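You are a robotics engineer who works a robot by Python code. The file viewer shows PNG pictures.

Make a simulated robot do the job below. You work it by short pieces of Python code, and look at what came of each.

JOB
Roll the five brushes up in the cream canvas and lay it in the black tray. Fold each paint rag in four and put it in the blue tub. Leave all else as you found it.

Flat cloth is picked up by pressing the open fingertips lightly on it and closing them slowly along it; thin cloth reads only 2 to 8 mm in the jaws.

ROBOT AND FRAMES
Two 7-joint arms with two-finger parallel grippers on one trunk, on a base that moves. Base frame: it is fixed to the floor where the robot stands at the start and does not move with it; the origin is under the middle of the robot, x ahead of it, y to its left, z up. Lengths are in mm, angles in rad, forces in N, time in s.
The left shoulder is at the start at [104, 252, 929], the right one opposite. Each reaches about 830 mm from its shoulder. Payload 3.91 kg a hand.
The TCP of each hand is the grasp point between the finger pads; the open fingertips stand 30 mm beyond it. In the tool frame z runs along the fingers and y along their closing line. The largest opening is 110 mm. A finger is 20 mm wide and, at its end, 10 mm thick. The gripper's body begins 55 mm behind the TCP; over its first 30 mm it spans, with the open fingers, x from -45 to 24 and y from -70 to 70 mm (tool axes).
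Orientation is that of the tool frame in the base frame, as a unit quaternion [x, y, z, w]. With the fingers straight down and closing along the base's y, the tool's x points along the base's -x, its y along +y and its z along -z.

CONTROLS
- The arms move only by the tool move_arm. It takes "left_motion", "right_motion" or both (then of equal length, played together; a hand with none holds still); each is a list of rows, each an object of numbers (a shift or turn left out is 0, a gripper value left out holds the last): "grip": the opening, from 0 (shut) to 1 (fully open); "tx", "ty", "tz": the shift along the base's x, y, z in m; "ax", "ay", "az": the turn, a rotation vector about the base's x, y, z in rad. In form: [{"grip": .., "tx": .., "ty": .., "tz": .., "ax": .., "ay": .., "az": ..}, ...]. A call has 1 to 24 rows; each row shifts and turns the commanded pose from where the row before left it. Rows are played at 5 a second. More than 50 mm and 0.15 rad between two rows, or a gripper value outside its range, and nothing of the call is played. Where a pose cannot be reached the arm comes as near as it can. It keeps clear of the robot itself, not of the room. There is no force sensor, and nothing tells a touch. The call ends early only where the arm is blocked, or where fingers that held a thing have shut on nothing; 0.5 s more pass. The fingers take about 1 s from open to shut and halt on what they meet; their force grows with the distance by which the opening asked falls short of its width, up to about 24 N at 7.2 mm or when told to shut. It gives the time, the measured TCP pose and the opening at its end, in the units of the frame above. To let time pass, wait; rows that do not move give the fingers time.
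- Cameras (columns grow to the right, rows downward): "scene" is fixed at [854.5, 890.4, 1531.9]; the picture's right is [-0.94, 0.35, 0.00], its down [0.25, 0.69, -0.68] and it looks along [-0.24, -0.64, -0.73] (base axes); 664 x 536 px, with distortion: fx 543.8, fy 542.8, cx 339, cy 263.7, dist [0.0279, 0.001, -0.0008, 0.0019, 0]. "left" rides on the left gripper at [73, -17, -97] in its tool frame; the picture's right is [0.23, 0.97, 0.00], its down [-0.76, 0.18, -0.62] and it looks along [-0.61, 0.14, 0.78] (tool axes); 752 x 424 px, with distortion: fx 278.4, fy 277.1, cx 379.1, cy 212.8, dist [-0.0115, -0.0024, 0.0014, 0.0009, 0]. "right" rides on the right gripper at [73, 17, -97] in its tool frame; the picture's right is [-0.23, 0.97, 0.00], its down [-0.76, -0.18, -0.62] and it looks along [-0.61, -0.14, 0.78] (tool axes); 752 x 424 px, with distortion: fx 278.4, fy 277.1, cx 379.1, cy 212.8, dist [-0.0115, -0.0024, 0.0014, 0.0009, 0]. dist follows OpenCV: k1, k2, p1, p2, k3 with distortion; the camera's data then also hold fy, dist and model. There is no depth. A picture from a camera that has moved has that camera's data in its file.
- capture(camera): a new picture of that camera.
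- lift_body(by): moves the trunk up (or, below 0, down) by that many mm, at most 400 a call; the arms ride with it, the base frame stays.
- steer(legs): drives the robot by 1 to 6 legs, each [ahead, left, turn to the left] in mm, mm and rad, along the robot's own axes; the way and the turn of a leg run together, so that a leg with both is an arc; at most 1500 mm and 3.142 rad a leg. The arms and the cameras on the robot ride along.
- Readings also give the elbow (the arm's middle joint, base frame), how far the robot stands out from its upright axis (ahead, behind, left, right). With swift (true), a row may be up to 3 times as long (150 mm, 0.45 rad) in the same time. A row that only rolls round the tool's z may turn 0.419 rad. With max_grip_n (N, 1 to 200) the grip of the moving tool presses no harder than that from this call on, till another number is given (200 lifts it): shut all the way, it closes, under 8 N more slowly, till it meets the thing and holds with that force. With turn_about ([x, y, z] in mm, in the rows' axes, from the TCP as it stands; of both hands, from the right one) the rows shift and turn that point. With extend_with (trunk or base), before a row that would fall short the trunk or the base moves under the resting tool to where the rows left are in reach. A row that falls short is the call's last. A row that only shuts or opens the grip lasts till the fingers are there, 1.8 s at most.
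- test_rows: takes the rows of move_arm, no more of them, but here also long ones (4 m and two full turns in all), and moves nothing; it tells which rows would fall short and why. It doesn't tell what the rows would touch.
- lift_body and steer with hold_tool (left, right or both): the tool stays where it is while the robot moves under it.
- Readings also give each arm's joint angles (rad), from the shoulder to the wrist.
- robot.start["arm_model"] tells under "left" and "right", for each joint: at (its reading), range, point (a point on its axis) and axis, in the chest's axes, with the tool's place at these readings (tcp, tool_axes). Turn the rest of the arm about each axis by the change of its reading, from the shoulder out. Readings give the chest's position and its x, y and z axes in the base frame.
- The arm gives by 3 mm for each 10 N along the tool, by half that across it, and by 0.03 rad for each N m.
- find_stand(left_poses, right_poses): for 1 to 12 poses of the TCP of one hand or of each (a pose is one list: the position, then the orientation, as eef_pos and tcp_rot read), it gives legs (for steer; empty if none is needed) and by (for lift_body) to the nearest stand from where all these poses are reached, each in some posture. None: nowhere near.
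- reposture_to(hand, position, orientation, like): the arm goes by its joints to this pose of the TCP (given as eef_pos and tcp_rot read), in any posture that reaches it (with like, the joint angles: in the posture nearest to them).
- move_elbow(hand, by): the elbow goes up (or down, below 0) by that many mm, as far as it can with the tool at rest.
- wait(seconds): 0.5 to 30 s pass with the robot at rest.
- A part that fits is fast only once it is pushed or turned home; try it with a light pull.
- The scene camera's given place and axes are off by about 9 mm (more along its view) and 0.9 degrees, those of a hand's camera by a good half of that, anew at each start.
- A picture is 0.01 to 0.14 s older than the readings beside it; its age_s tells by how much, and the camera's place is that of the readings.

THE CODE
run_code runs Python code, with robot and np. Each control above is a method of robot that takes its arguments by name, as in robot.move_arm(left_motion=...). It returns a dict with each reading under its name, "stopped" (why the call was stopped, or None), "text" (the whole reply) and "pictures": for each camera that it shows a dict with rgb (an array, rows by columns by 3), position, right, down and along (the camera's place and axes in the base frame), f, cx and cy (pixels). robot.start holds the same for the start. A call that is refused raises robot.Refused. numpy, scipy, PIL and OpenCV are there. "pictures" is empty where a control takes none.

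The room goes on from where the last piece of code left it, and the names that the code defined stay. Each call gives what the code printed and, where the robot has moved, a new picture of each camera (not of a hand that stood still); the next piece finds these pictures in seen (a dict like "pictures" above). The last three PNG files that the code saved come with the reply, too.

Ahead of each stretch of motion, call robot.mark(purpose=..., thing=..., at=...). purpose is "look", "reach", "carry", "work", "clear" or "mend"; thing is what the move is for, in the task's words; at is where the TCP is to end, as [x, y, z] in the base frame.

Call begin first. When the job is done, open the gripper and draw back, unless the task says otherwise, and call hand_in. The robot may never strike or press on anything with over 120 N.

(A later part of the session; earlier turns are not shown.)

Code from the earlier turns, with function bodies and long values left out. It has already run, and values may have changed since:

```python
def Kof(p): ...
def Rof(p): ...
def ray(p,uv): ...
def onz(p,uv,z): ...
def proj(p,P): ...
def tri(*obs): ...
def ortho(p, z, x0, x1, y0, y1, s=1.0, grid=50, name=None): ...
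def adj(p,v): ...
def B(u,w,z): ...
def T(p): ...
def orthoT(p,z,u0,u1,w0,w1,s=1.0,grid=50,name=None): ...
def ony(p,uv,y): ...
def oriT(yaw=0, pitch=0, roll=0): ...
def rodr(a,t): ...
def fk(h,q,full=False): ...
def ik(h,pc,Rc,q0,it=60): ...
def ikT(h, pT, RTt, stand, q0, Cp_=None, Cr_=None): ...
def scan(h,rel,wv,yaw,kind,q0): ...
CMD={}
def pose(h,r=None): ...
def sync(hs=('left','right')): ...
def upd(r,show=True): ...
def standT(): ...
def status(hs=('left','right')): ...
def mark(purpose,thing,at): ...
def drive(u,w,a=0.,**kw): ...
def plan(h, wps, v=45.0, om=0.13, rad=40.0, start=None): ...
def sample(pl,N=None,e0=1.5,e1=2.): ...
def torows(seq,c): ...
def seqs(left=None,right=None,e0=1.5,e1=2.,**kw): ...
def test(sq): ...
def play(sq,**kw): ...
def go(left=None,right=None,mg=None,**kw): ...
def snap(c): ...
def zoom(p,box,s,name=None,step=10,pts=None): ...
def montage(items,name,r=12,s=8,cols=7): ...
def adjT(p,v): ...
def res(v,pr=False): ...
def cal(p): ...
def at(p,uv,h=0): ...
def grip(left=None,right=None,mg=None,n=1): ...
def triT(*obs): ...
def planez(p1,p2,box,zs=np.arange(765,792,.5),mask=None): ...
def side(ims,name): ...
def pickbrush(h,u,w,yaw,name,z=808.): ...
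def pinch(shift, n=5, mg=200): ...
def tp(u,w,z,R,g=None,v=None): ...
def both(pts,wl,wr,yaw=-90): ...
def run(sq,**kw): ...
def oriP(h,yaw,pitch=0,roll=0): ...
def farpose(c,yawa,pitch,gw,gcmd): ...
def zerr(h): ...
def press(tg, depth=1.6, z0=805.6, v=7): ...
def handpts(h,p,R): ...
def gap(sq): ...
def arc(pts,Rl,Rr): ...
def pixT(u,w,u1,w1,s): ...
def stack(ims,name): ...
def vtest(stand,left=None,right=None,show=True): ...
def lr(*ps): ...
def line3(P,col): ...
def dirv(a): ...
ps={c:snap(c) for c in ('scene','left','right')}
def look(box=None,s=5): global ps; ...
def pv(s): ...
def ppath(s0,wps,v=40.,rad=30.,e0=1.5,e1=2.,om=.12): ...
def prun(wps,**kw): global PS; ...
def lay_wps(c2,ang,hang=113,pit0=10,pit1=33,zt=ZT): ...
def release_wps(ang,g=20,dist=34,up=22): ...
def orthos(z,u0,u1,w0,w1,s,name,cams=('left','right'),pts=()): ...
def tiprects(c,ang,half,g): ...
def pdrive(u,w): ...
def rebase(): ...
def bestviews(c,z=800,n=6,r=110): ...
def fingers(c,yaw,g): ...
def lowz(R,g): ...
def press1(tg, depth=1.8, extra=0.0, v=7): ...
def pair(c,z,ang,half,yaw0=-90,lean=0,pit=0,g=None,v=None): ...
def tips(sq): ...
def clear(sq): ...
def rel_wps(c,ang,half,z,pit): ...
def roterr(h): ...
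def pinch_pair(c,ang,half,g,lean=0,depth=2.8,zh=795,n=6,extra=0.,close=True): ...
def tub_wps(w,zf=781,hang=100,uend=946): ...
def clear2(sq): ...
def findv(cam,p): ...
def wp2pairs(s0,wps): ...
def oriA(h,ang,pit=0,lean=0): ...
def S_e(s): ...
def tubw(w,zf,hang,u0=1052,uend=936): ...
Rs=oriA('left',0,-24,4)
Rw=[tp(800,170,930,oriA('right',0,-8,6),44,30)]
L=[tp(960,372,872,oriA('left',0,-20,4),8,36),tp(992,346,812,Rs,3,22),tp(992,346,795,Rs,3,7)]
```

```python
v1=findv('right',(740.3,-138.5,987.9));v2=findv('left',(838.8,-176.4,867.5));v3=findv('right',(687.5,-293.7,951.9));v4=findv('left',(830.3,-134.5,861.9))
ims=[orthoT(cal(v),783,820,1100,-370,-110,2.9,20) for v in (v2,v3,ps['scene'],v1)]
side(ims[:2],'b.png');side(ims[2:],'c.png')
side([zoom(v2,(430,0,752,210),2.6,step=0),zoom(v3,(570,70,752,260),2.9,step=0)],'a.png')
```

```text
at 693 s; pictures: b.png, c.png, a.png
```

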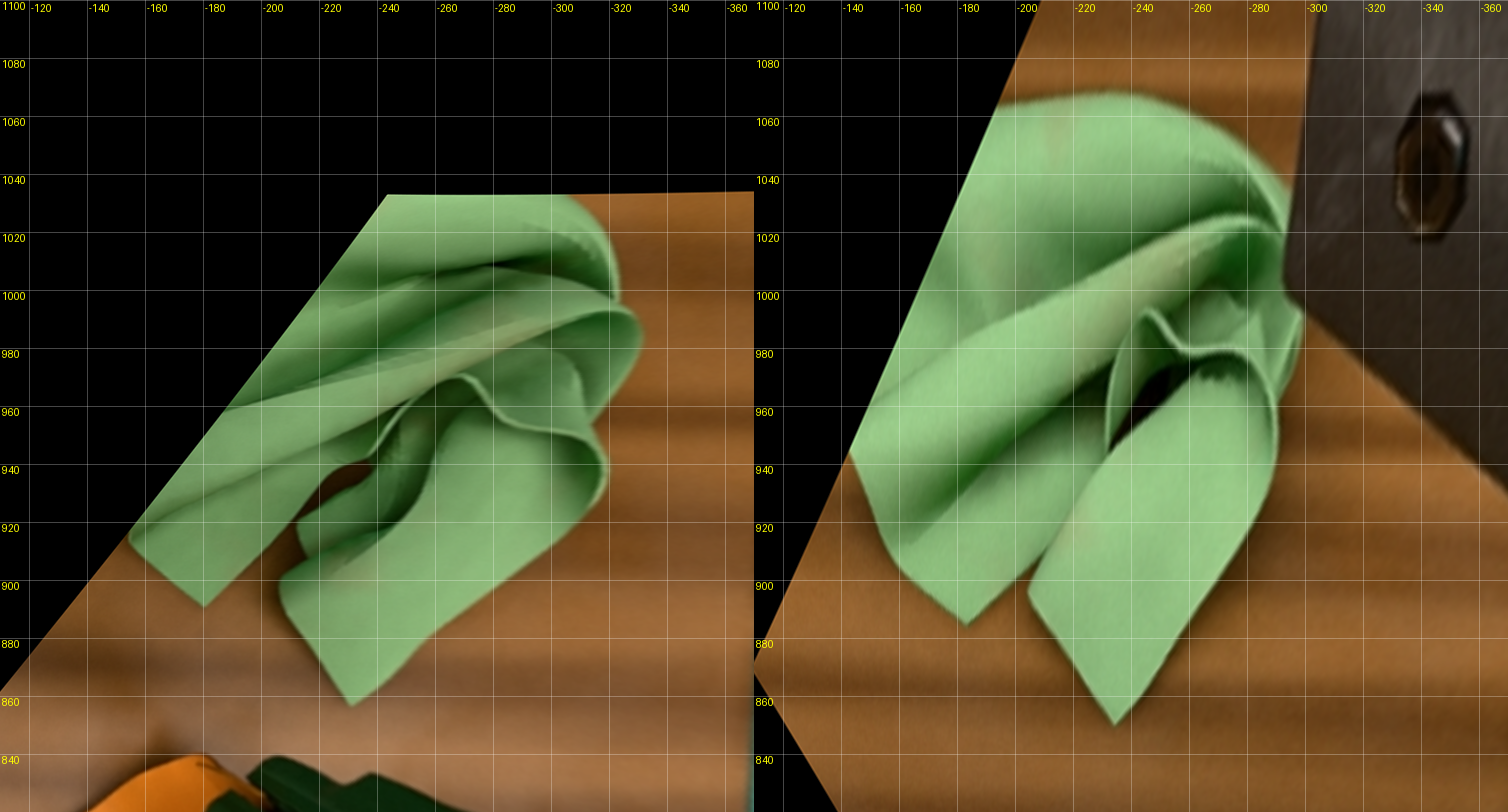

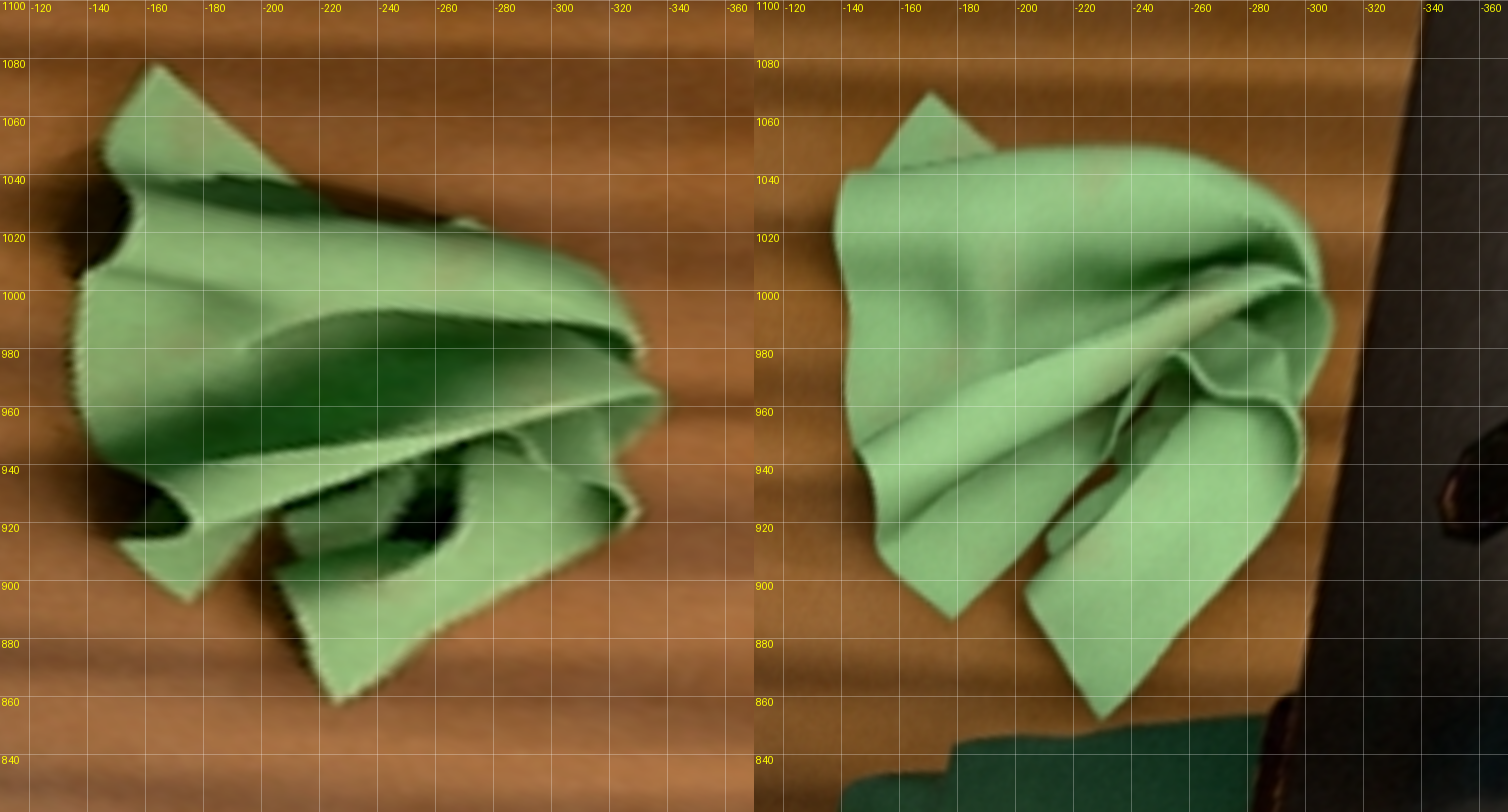

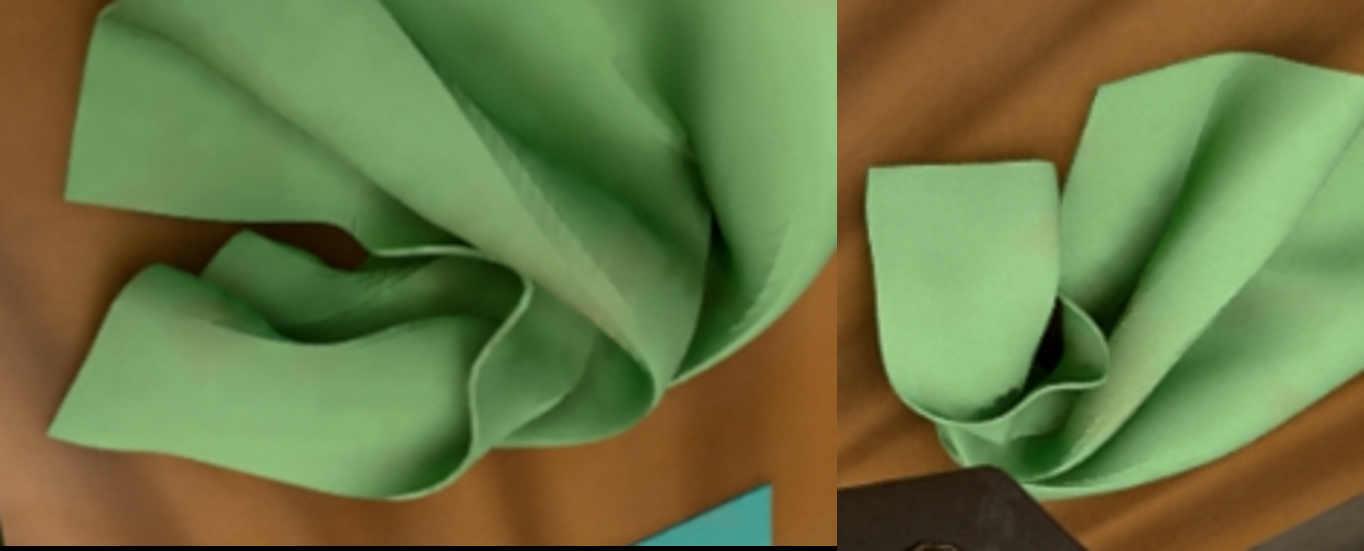

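```python
def oriY(h,yaw,pit=0,roll=0): return oriP(h,yaw,pit,roll)
Rseq=[tp(830,-200,900,oriY('right',-160)),tp(868,-232,830,oriY('right',-237)),tp(868,-232,778,oriY('right',-237)),tp(826,-259,778,oriY('right',-237)),tp(845,-252,778,oriY('right',-237)),tp(820,-320,850,oriY('right',-180)),tp(830,-400,880,oriY('right',-120))]
Lseq=[tp(850,60,925,oriY('left',-90,-10))]*5+[tp(880,-60,900,oriY('left',-60,-5)),tp(900,-175,778,oriY('left',-42))]
for st in [(240,-150),(240,-220),(240,-290)]: vtest(st,left=Lseq,right=Rseq)
for nm,o in (('crest end',[(v2,(490,102)),(v3,(644,125))]),('lobe',[(v2,(524,89)),(ps['scene'],(150,210.5))]),('P1',[(v2,(449,167)),(v3,(581,128))]),('P2',[(v2,(455,77)),(v3,(660,100))])):
    print(nm,triT(*o))
```

```text
(240, -150) gaps [141, 178, 197, 219, 214, 117, 102] -> every row is in reach
(240, -220) gaps [141, 178, 197, 219, 214, 117, 102] -> every row is in reach
(240, -290) gaps [141, 178, 197, 219, 214, 117, 102] -> right hand would fall short: row 1, 2, 3 (row 1: the arm would meet the robot's body; short by 22.0 mm and 0.122 rad; another posture of the arm reaches the last pose; with extend_with the robot looks for a place from which the rows are in reach)
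crest end (array([ 899.3, -205.6,  781.4]), [2.8, 2.8])
lobe (array([ 915.3, -208.7,  786.3]), [4.7, 4.7])
P1 (array([ 856.3, -235.1,  776.3]), [0.7, 0.7])
P2 (array([ 891.2, -182.8,  776.5]), [0.3, 0.3])
at 693 s; pictures: scene
```

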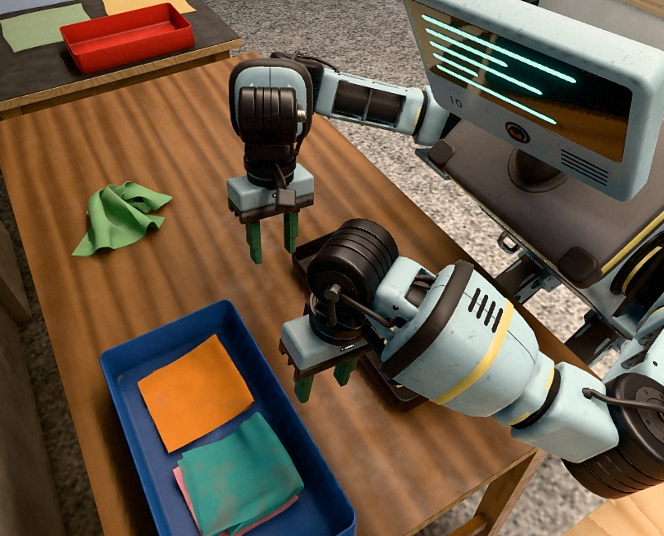

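```python
P1=np.array([857,-233.]);pq=P1+13*dirv(34)+12*dirv(-52)
mark('reach','green paint rag',(*pq,850))
r=drive(238,-190);print(r['stopped']);status()
RP1=oriP('right',-236)
Rw=[tp(830,-280,895,oriP('right',-165),20,40),tp(*pq,822,RP1,4,30)]
L=[tp(860,-20,900,oriP('left',-60,-4),20,30),tp(870,-25,870,oriP('left',-42),4,30)]
sq=seqs(left=L,right=Rw,om=.145);print(len(sq['left']),gap(sq),clear(sq),test(sq))
```

```text
None
left at [848.  -88.6 955. ] err [0. 0. 0.] rot err [0. 0. 0.] w 44.9 q [ 2.51  0.39 -1.3   1.36  1.63 -1.83 -0.56] elb [ 650.  153. 1017.]
right at [ 800.  -323.4  959.7] err [0. 0. 0.] rot err [0. 0. 0.] w 45.1 q [ 2.58  0.51 -1.36  1.56 -1.36  1.77 -0.48] elb [ 624. -589. 1031.]
t 697.4 stand [ 237.948 -195.534   -0.003] chest [ 324.9 -196.1  942.2]
20 67 {'table': 129, 'tray': 192, 'tub': 147} every row is in reach
at 697 s; pictures: scene, right, left
```

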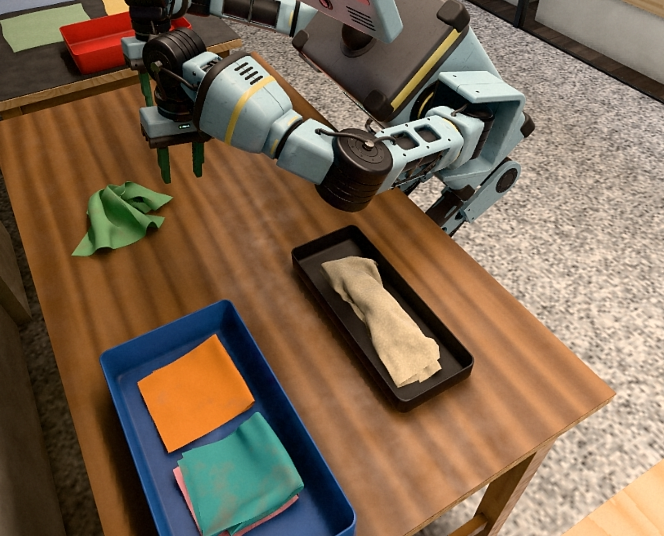

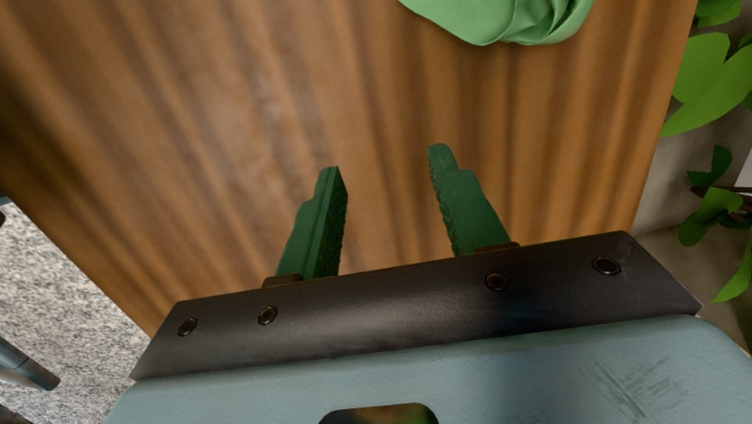

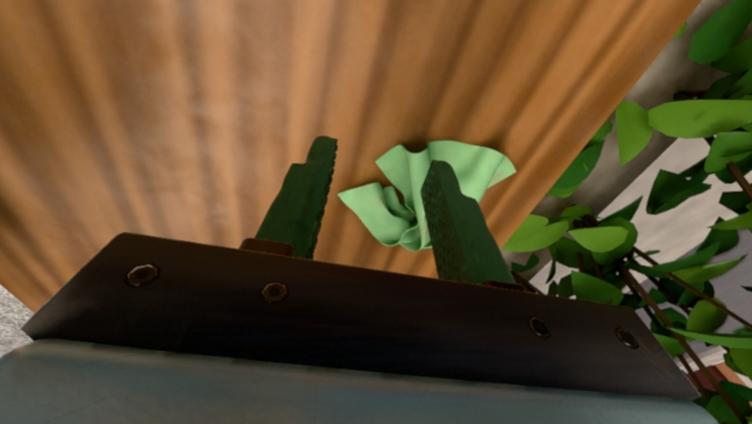

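```python
run(sq);status()
look((50,150,210,280),6)
orthos(779,800,1020,-340,-120,3.6,'c.png',cams=('right','left'),pts=fingers(pq,-236,3))
```

```text
left at [870.8 -25.1 899.7] err [ 0.6 -0.3 -0.3] rot err [-0.002 -0.002  0.001] w 2.9 q [ 2.47  0.45 -1.43  1.22  1.69 -1.85  0.08] elb [ 648.  170. 1000.]
right at [ 874.7 -235.4  852.1] err [-0.5 -0.2  0.1] rot err [-0.005 -0.001  0.002] w 4.8 q [ 2.51  0.11 -1.66  1.02 -1.33  1.65  1.88] elb [ 662. -457. 1010.]
t 701.8 stand [ 238.028 -195.651   -0.003] chest [ 324.8 -196.5  942.7]
at 702 s; pictures: scene, right, left, a.png, c.png
```

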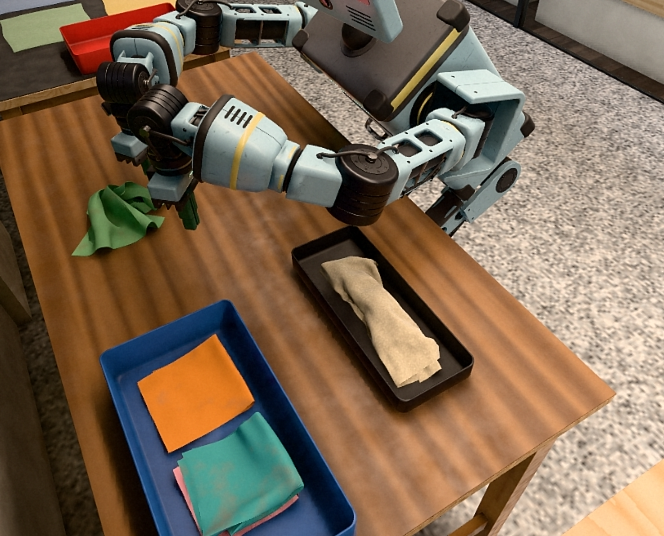

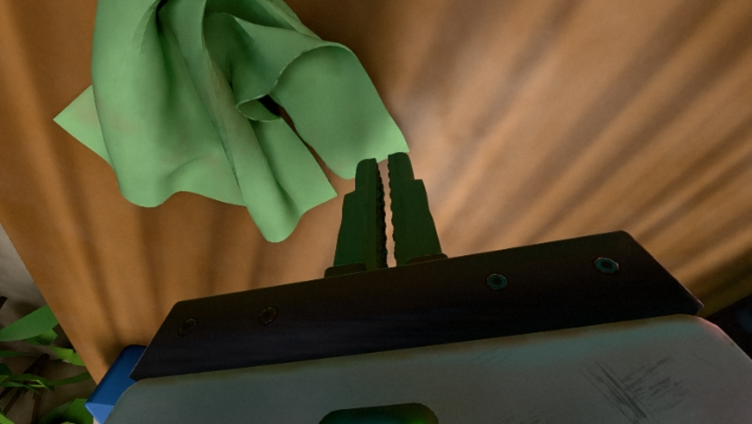

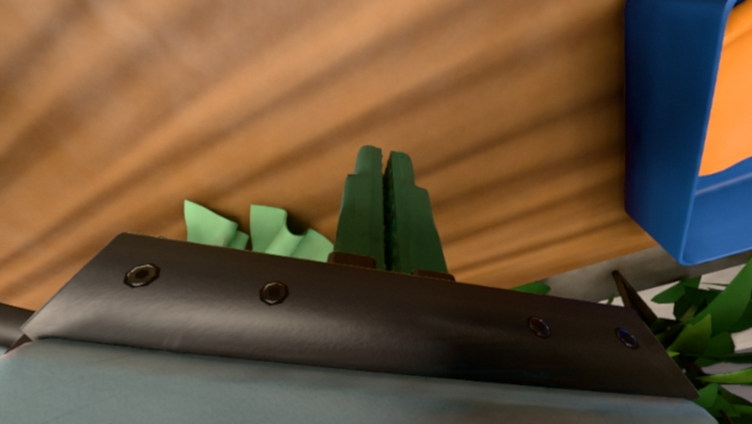

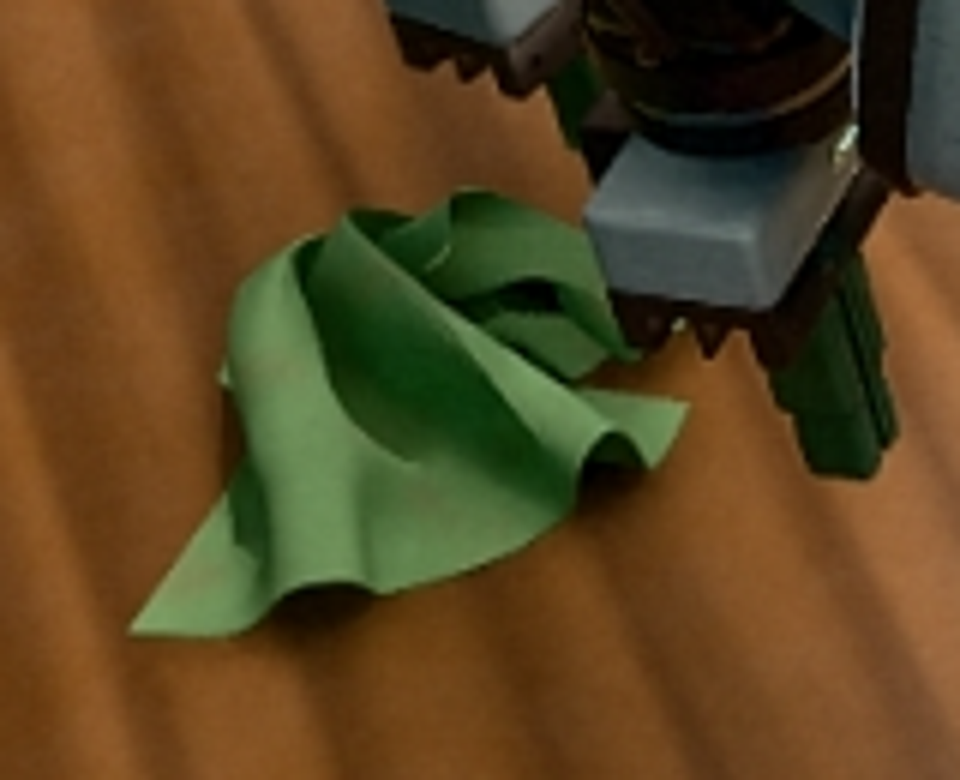

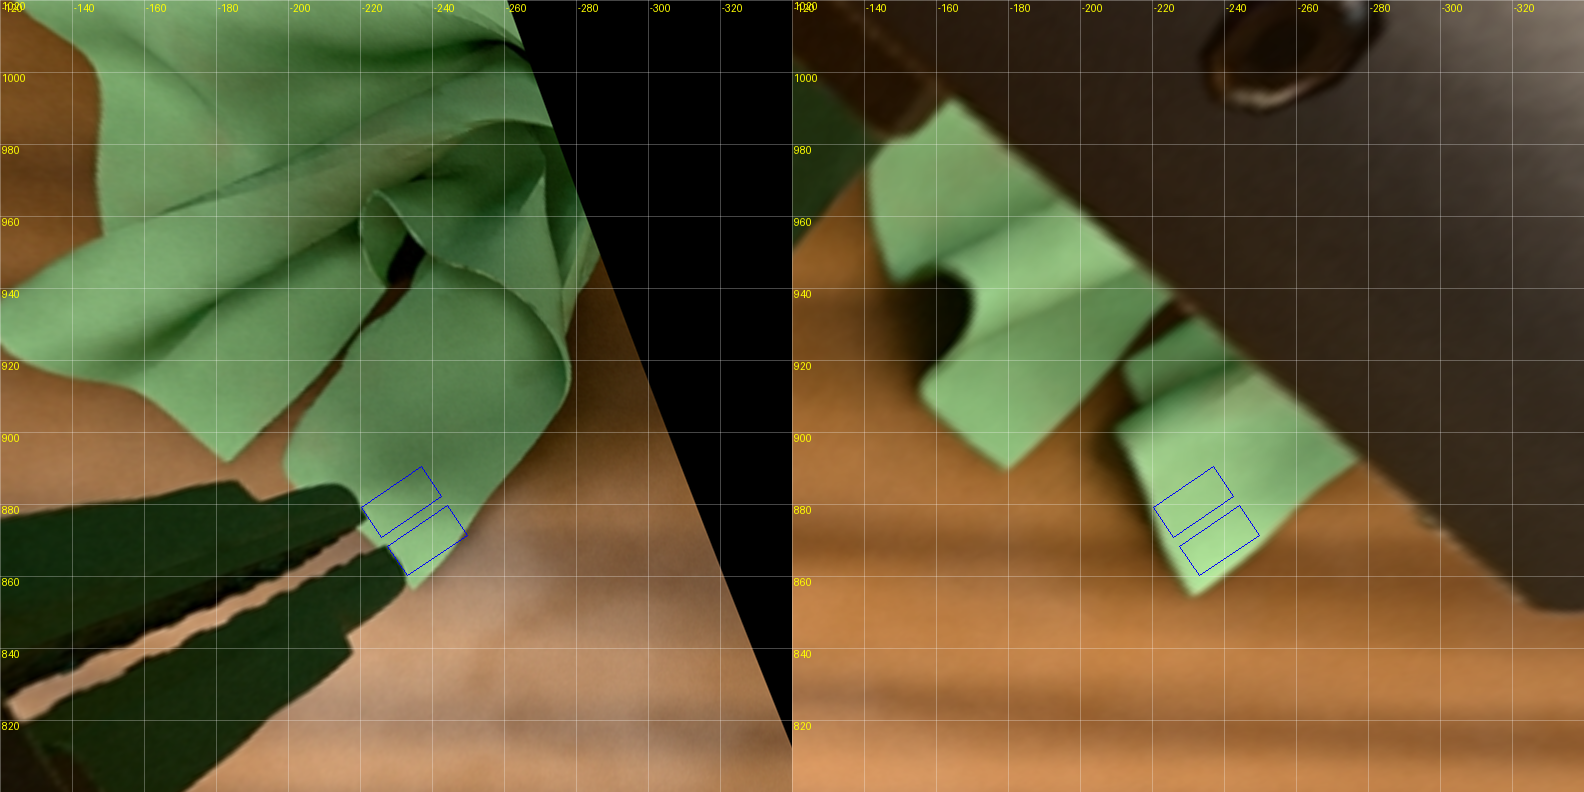

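```python
mark('work','green paint rag',(*(pq+55*dirv(-146)),808))
press1({'right':(pq[0],pq[1],RP1,4)},depth=1.4,extra=.3)
p0=CMD['right'][0].copy()
run(seqs(right=[(p0+np.r_[55*dirv(-146),0.],None,None,12)]))
p2=CMD['right'][0].copy()
run(seqs(right=[(p2+[0,0,8],None,None,8),(p2+np.r_[22*dirv(34),24],None,50,14)],rad=5))
status(('right',))
look((50,150,230,280),5.5)
orthos(779,780,1020,-360,-120,3.3,'c.png',cams=('right','left'))
```

```text
give {'right': 2.1} z {'right': 808.7}
right at [ 847.3 -253.3  830.8] err [-0.4  0.3  0.3] rot err [ 0.002  0.002 -0.002] w 49.7 q [ 2.5   0.23 -1.68  1.26 -1.33  1.59  1.99] elb [ 660. -499. 1006.]
t 706.9 stand [ 238.028 -195.651   -0.003] chest [ 324.5 -196.5  943.8]
at 707 s; pictures: scene, right, a.png, c.png
```

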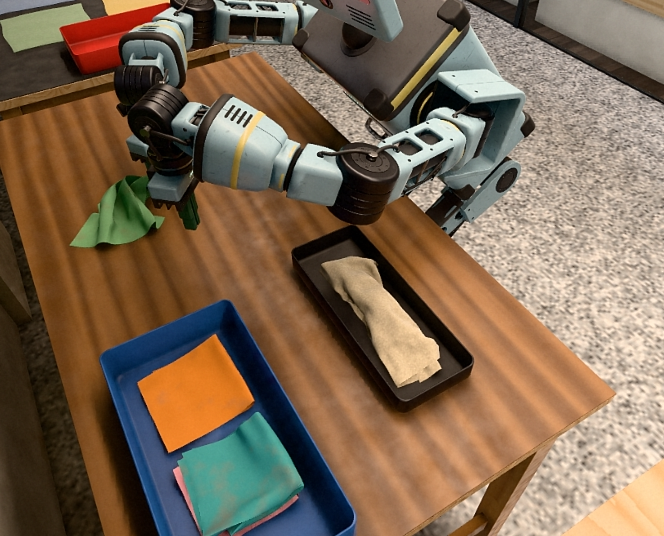

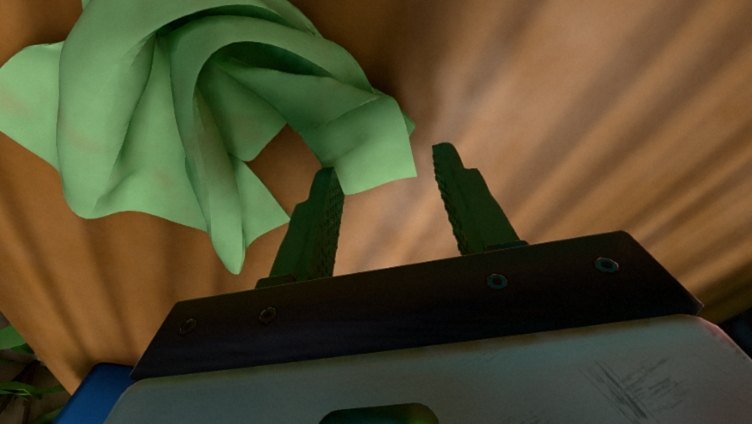

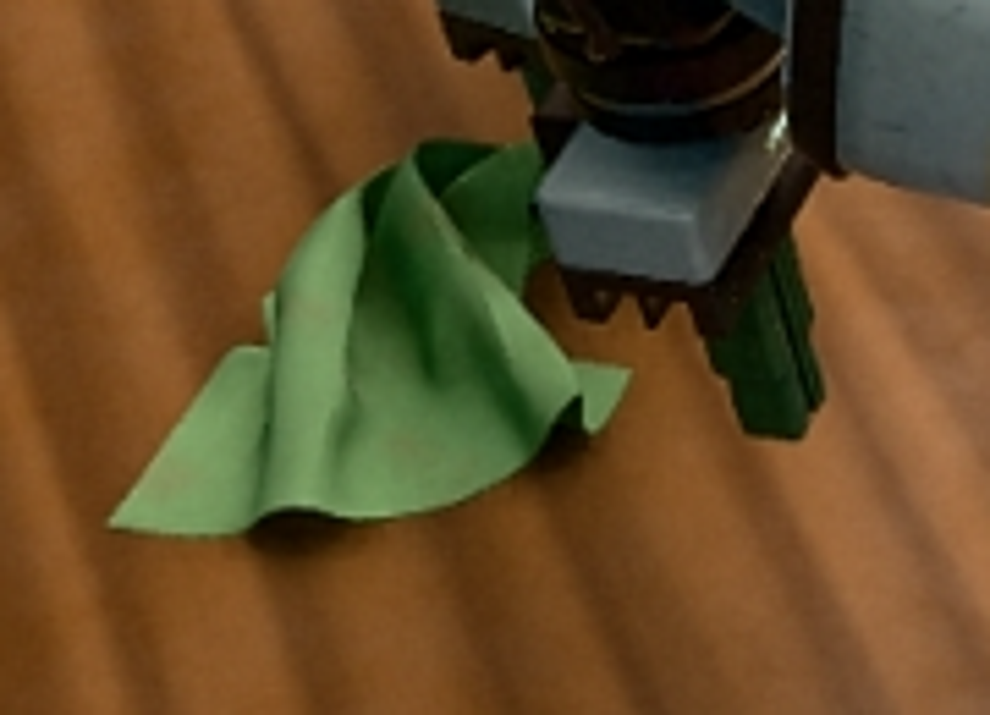

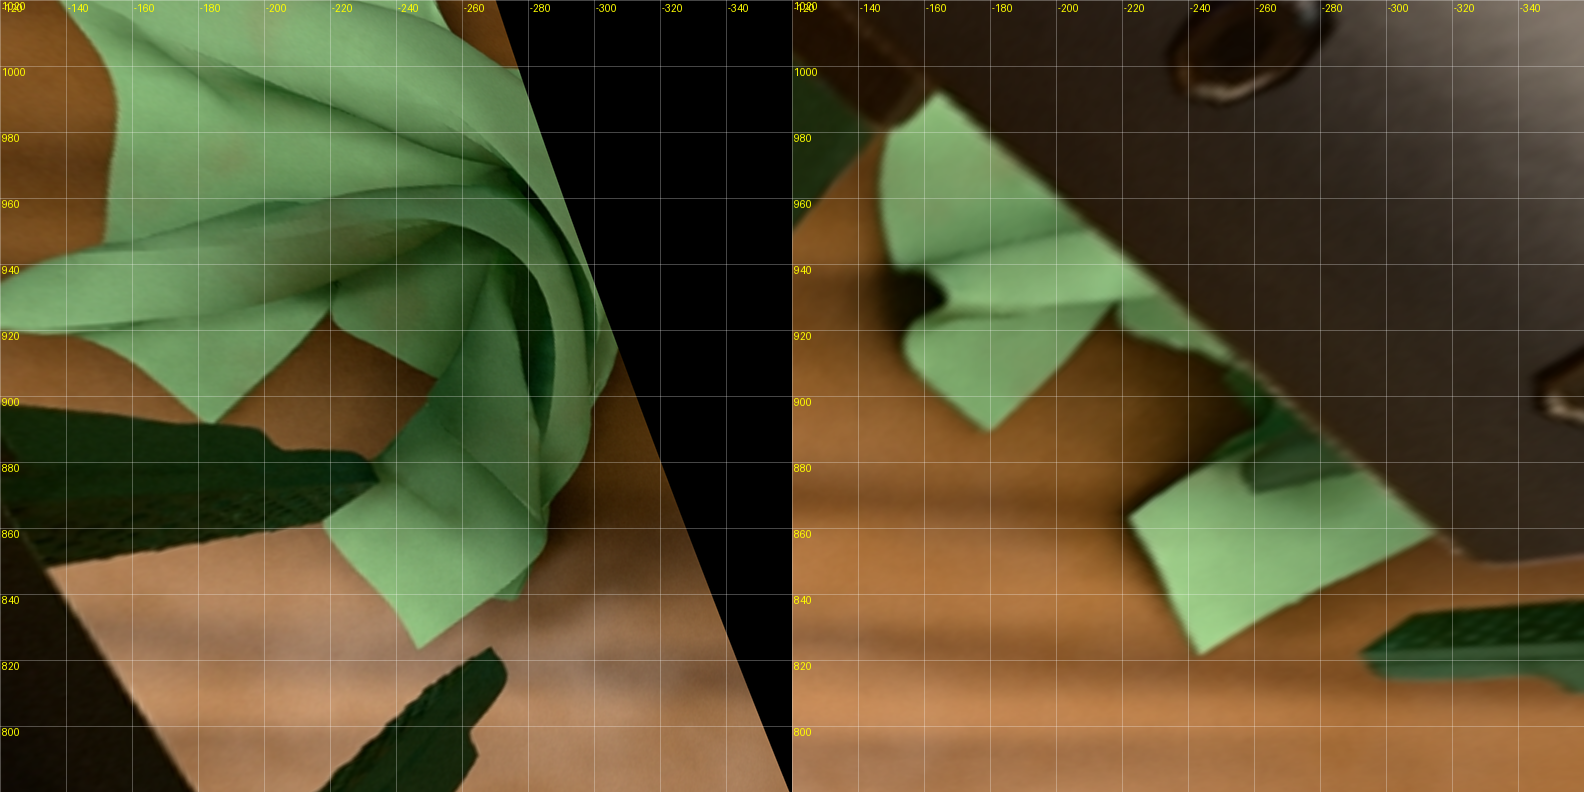

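```python
zoom(ps['right'],(150,0,450,220),4.6,'a.png',step=0)
zoom(ps['left'],(90,170,340,270),5.5,'b.png',step=0)
```

```text
at 707 s; pictures: a.png, b.png
```

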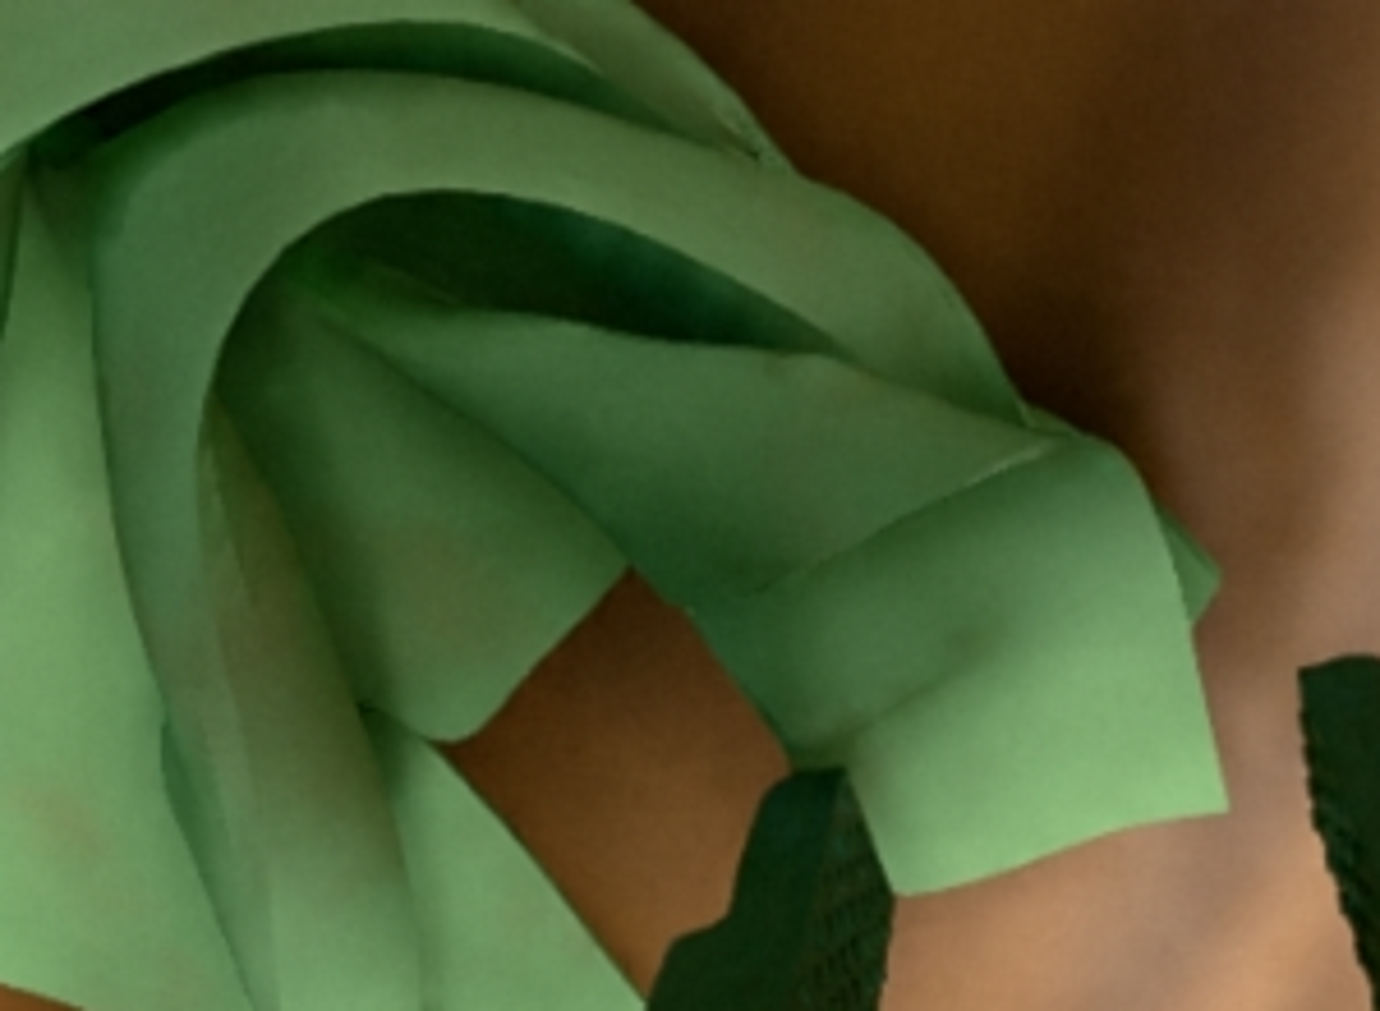

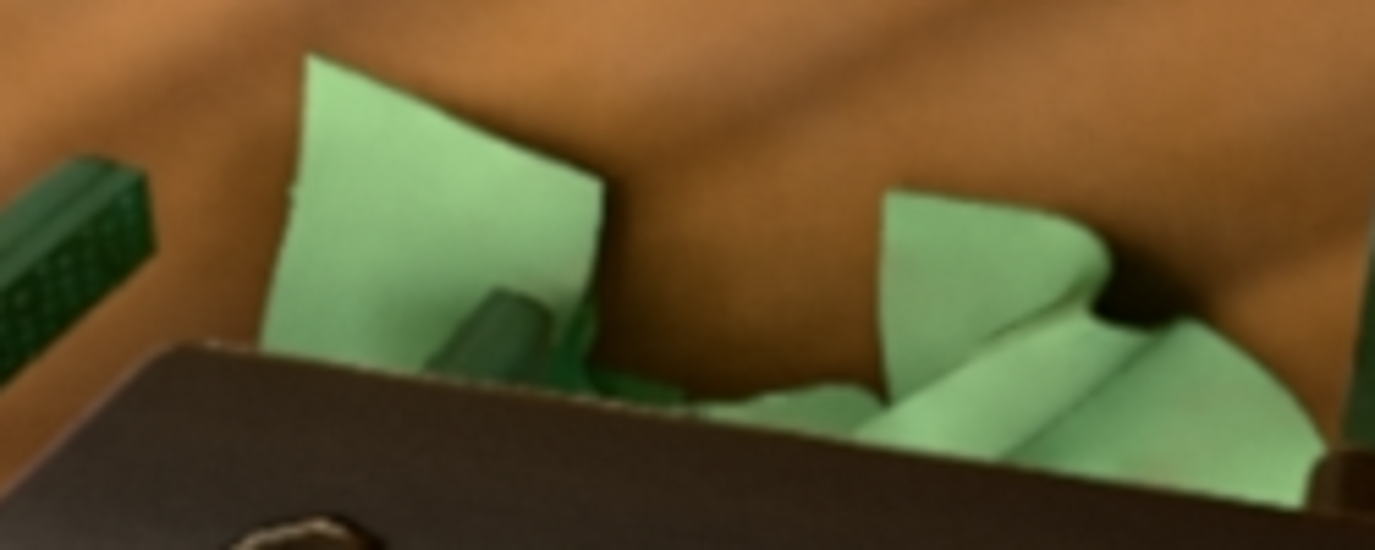

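```python
P1=np.array([823,-245.]);pq=P1+5.5*dirv(30)+4*dirv(-55);RP1=oriP('right',-145)
mark('work','green paint rag',(775,-350,808))
run(seqs(right=[tp(838,-250,812,oriP('right',-200),20,20),tp(*pq,797,RP1,4,14)],om=.15,rad=10))
press1({'right':(pq[0],pq[1],RP1,4)},depth=1.6,extra=.3)
p0=CMD['right'][0].copy()
run(seqs(right=[(p0+[-34,-30,0],oriP('right',-138),None,14),(np.r_[775,-352,p0[2]],oriP('right',-115),None,16)]))
status(('right',))
look((50,130,230,280),5.5)
orthos(779,740,1020,-400,-120,2.8,'c.png',cams=('right','left'))
```

```text
give {'right': 1.7} z {'right': 807.9}
right at [ 775.  -352.6  807.9] err [-0.  -0.6  1.4] rot err [ 0.    -0.003  0.001] w 3.8 q [ 2.41  0.62 -1.56  1.77 -1.43  1.64  0.01] elb [ 623. -620.  973.]
t 713.9 stand [ 238.028 -195.651   -0.003] chest [ 324.7 -196.6  941.9]
at 714 s; pictures: scene, right, a.png, c.png
```

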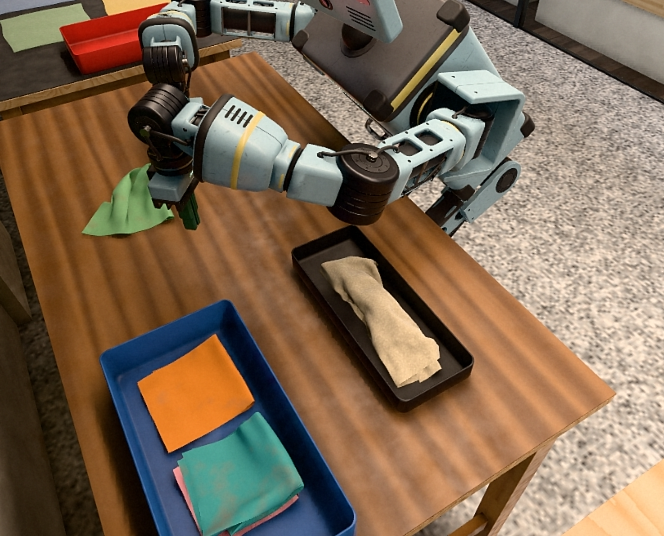

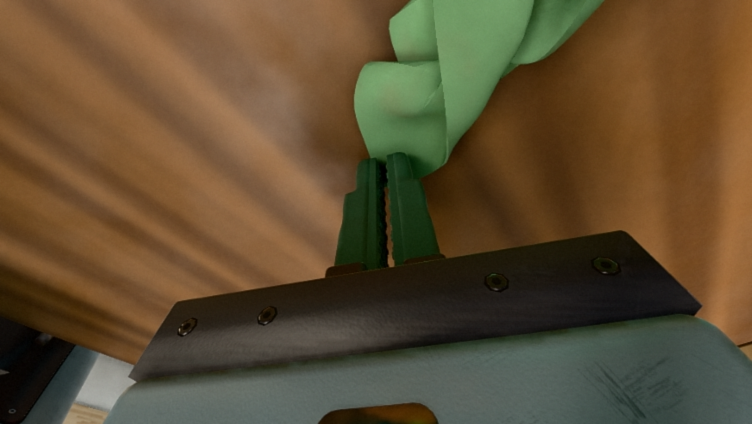

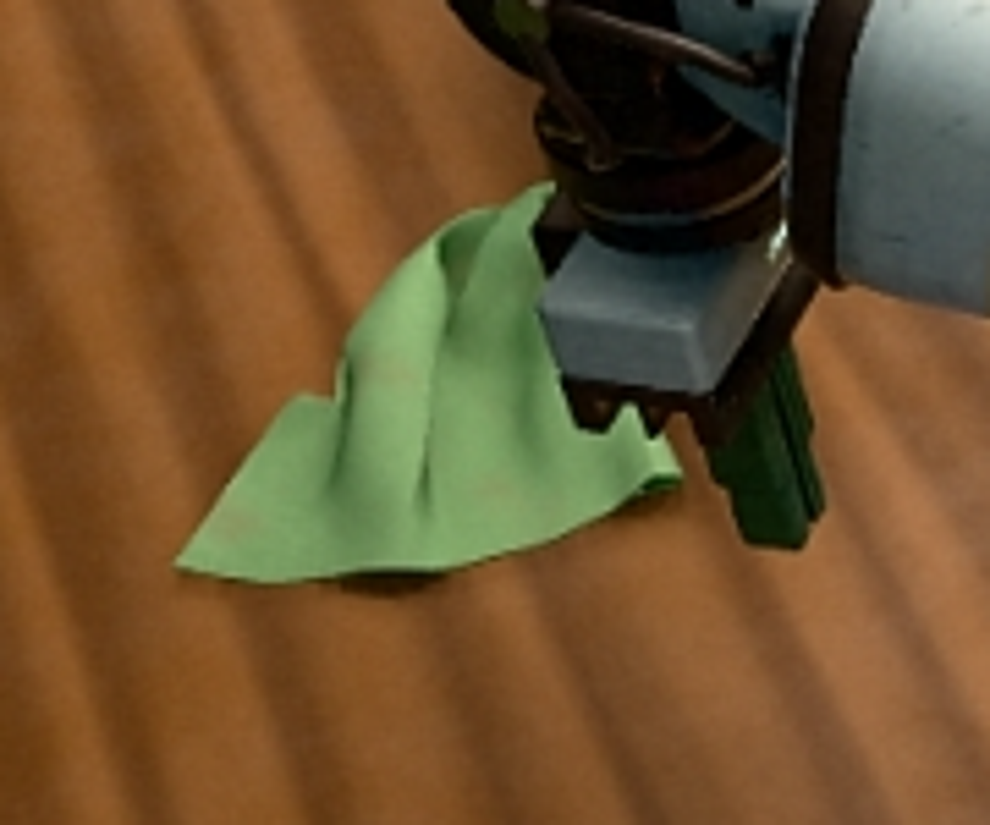

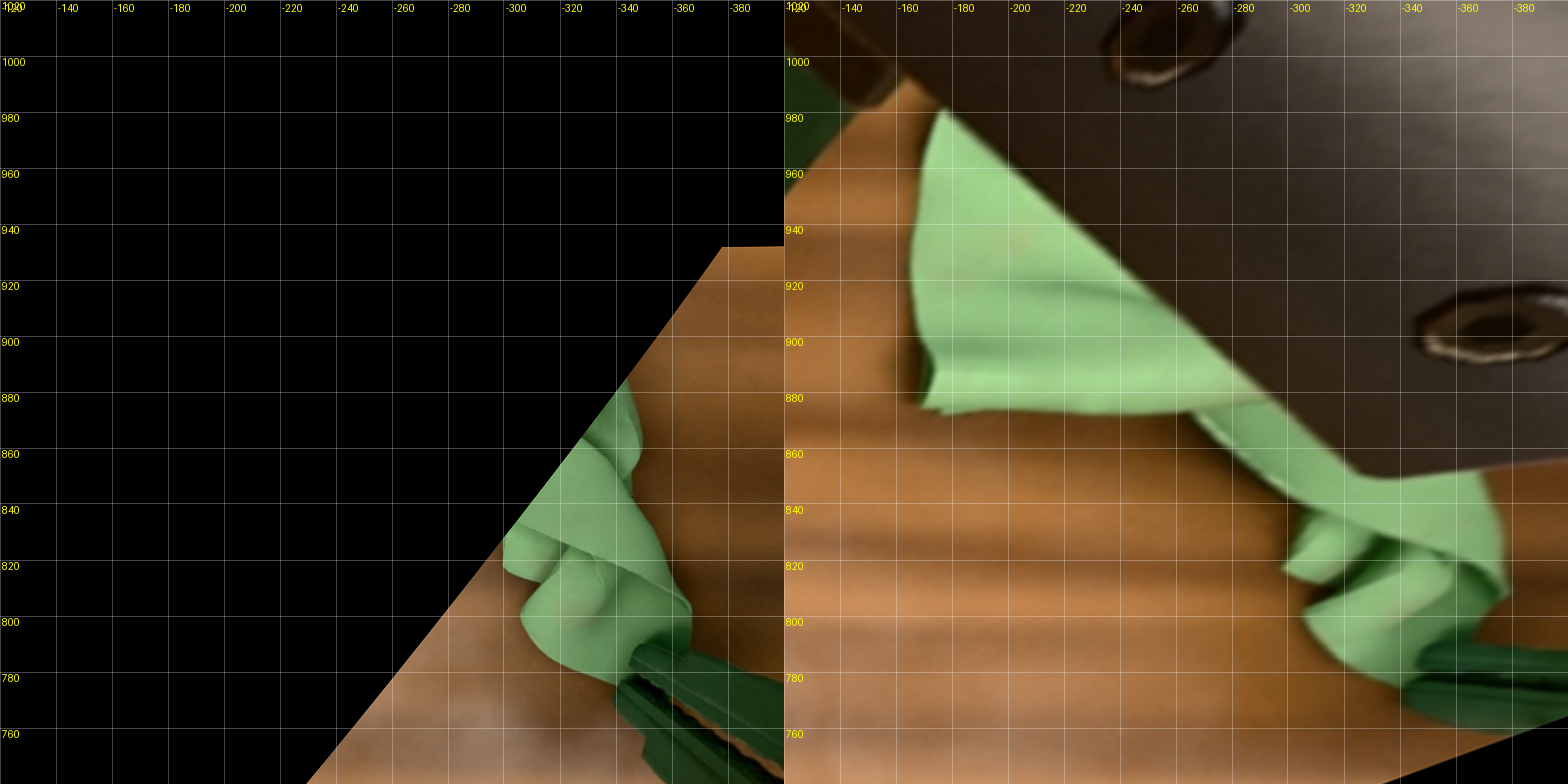

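```python
p0=CMD['right'][0].copy()
mark('work','green paint rag',(665,-470,808))
run(seqs(right=[(np.r_[665,-470,p0[2]],oriP('right',-118),None,22)]))
print(zerr('right'))
mark('reach','green paint rag',(925,-255,900))
p2=CMD['right'][0].copy()
Rw=[(p2+[0,0,20],None,None,12),tp(660,-480,880,oriP('right',-105),50,30)]
L=[tp(900,-140,890,oriP('left',-120),30,40),tp(915,-235,870,oriP('left',-190),50,30)]
sq=seqs(left=L,right=Rw,om=.145);print(len(sq['left']),gap(sq),test(sq))
look((50,90,270,260),4.5)
orthos(779,640,1000,-500,-140,2.2,'c.png',cams=('scene','left'))
```

```text
1.9510620542423567
20 175 left hand would fall short: row 15, 16, 17, 18, 19 (row 15: the arm would meet the robot's body; short by 9.0 mm and 0.105 rad; no clear posture reaches the last pose from here; it does with the base 100.0 mm ahead and 0.0 to the left; it does with the tool turned by [0.0, -0.524, 0.0] rad about the base axes; with extend_with the robot looks for a place from which the rows are in reach)
at 716 s; pictures: scene, right, a.png, c.png
```

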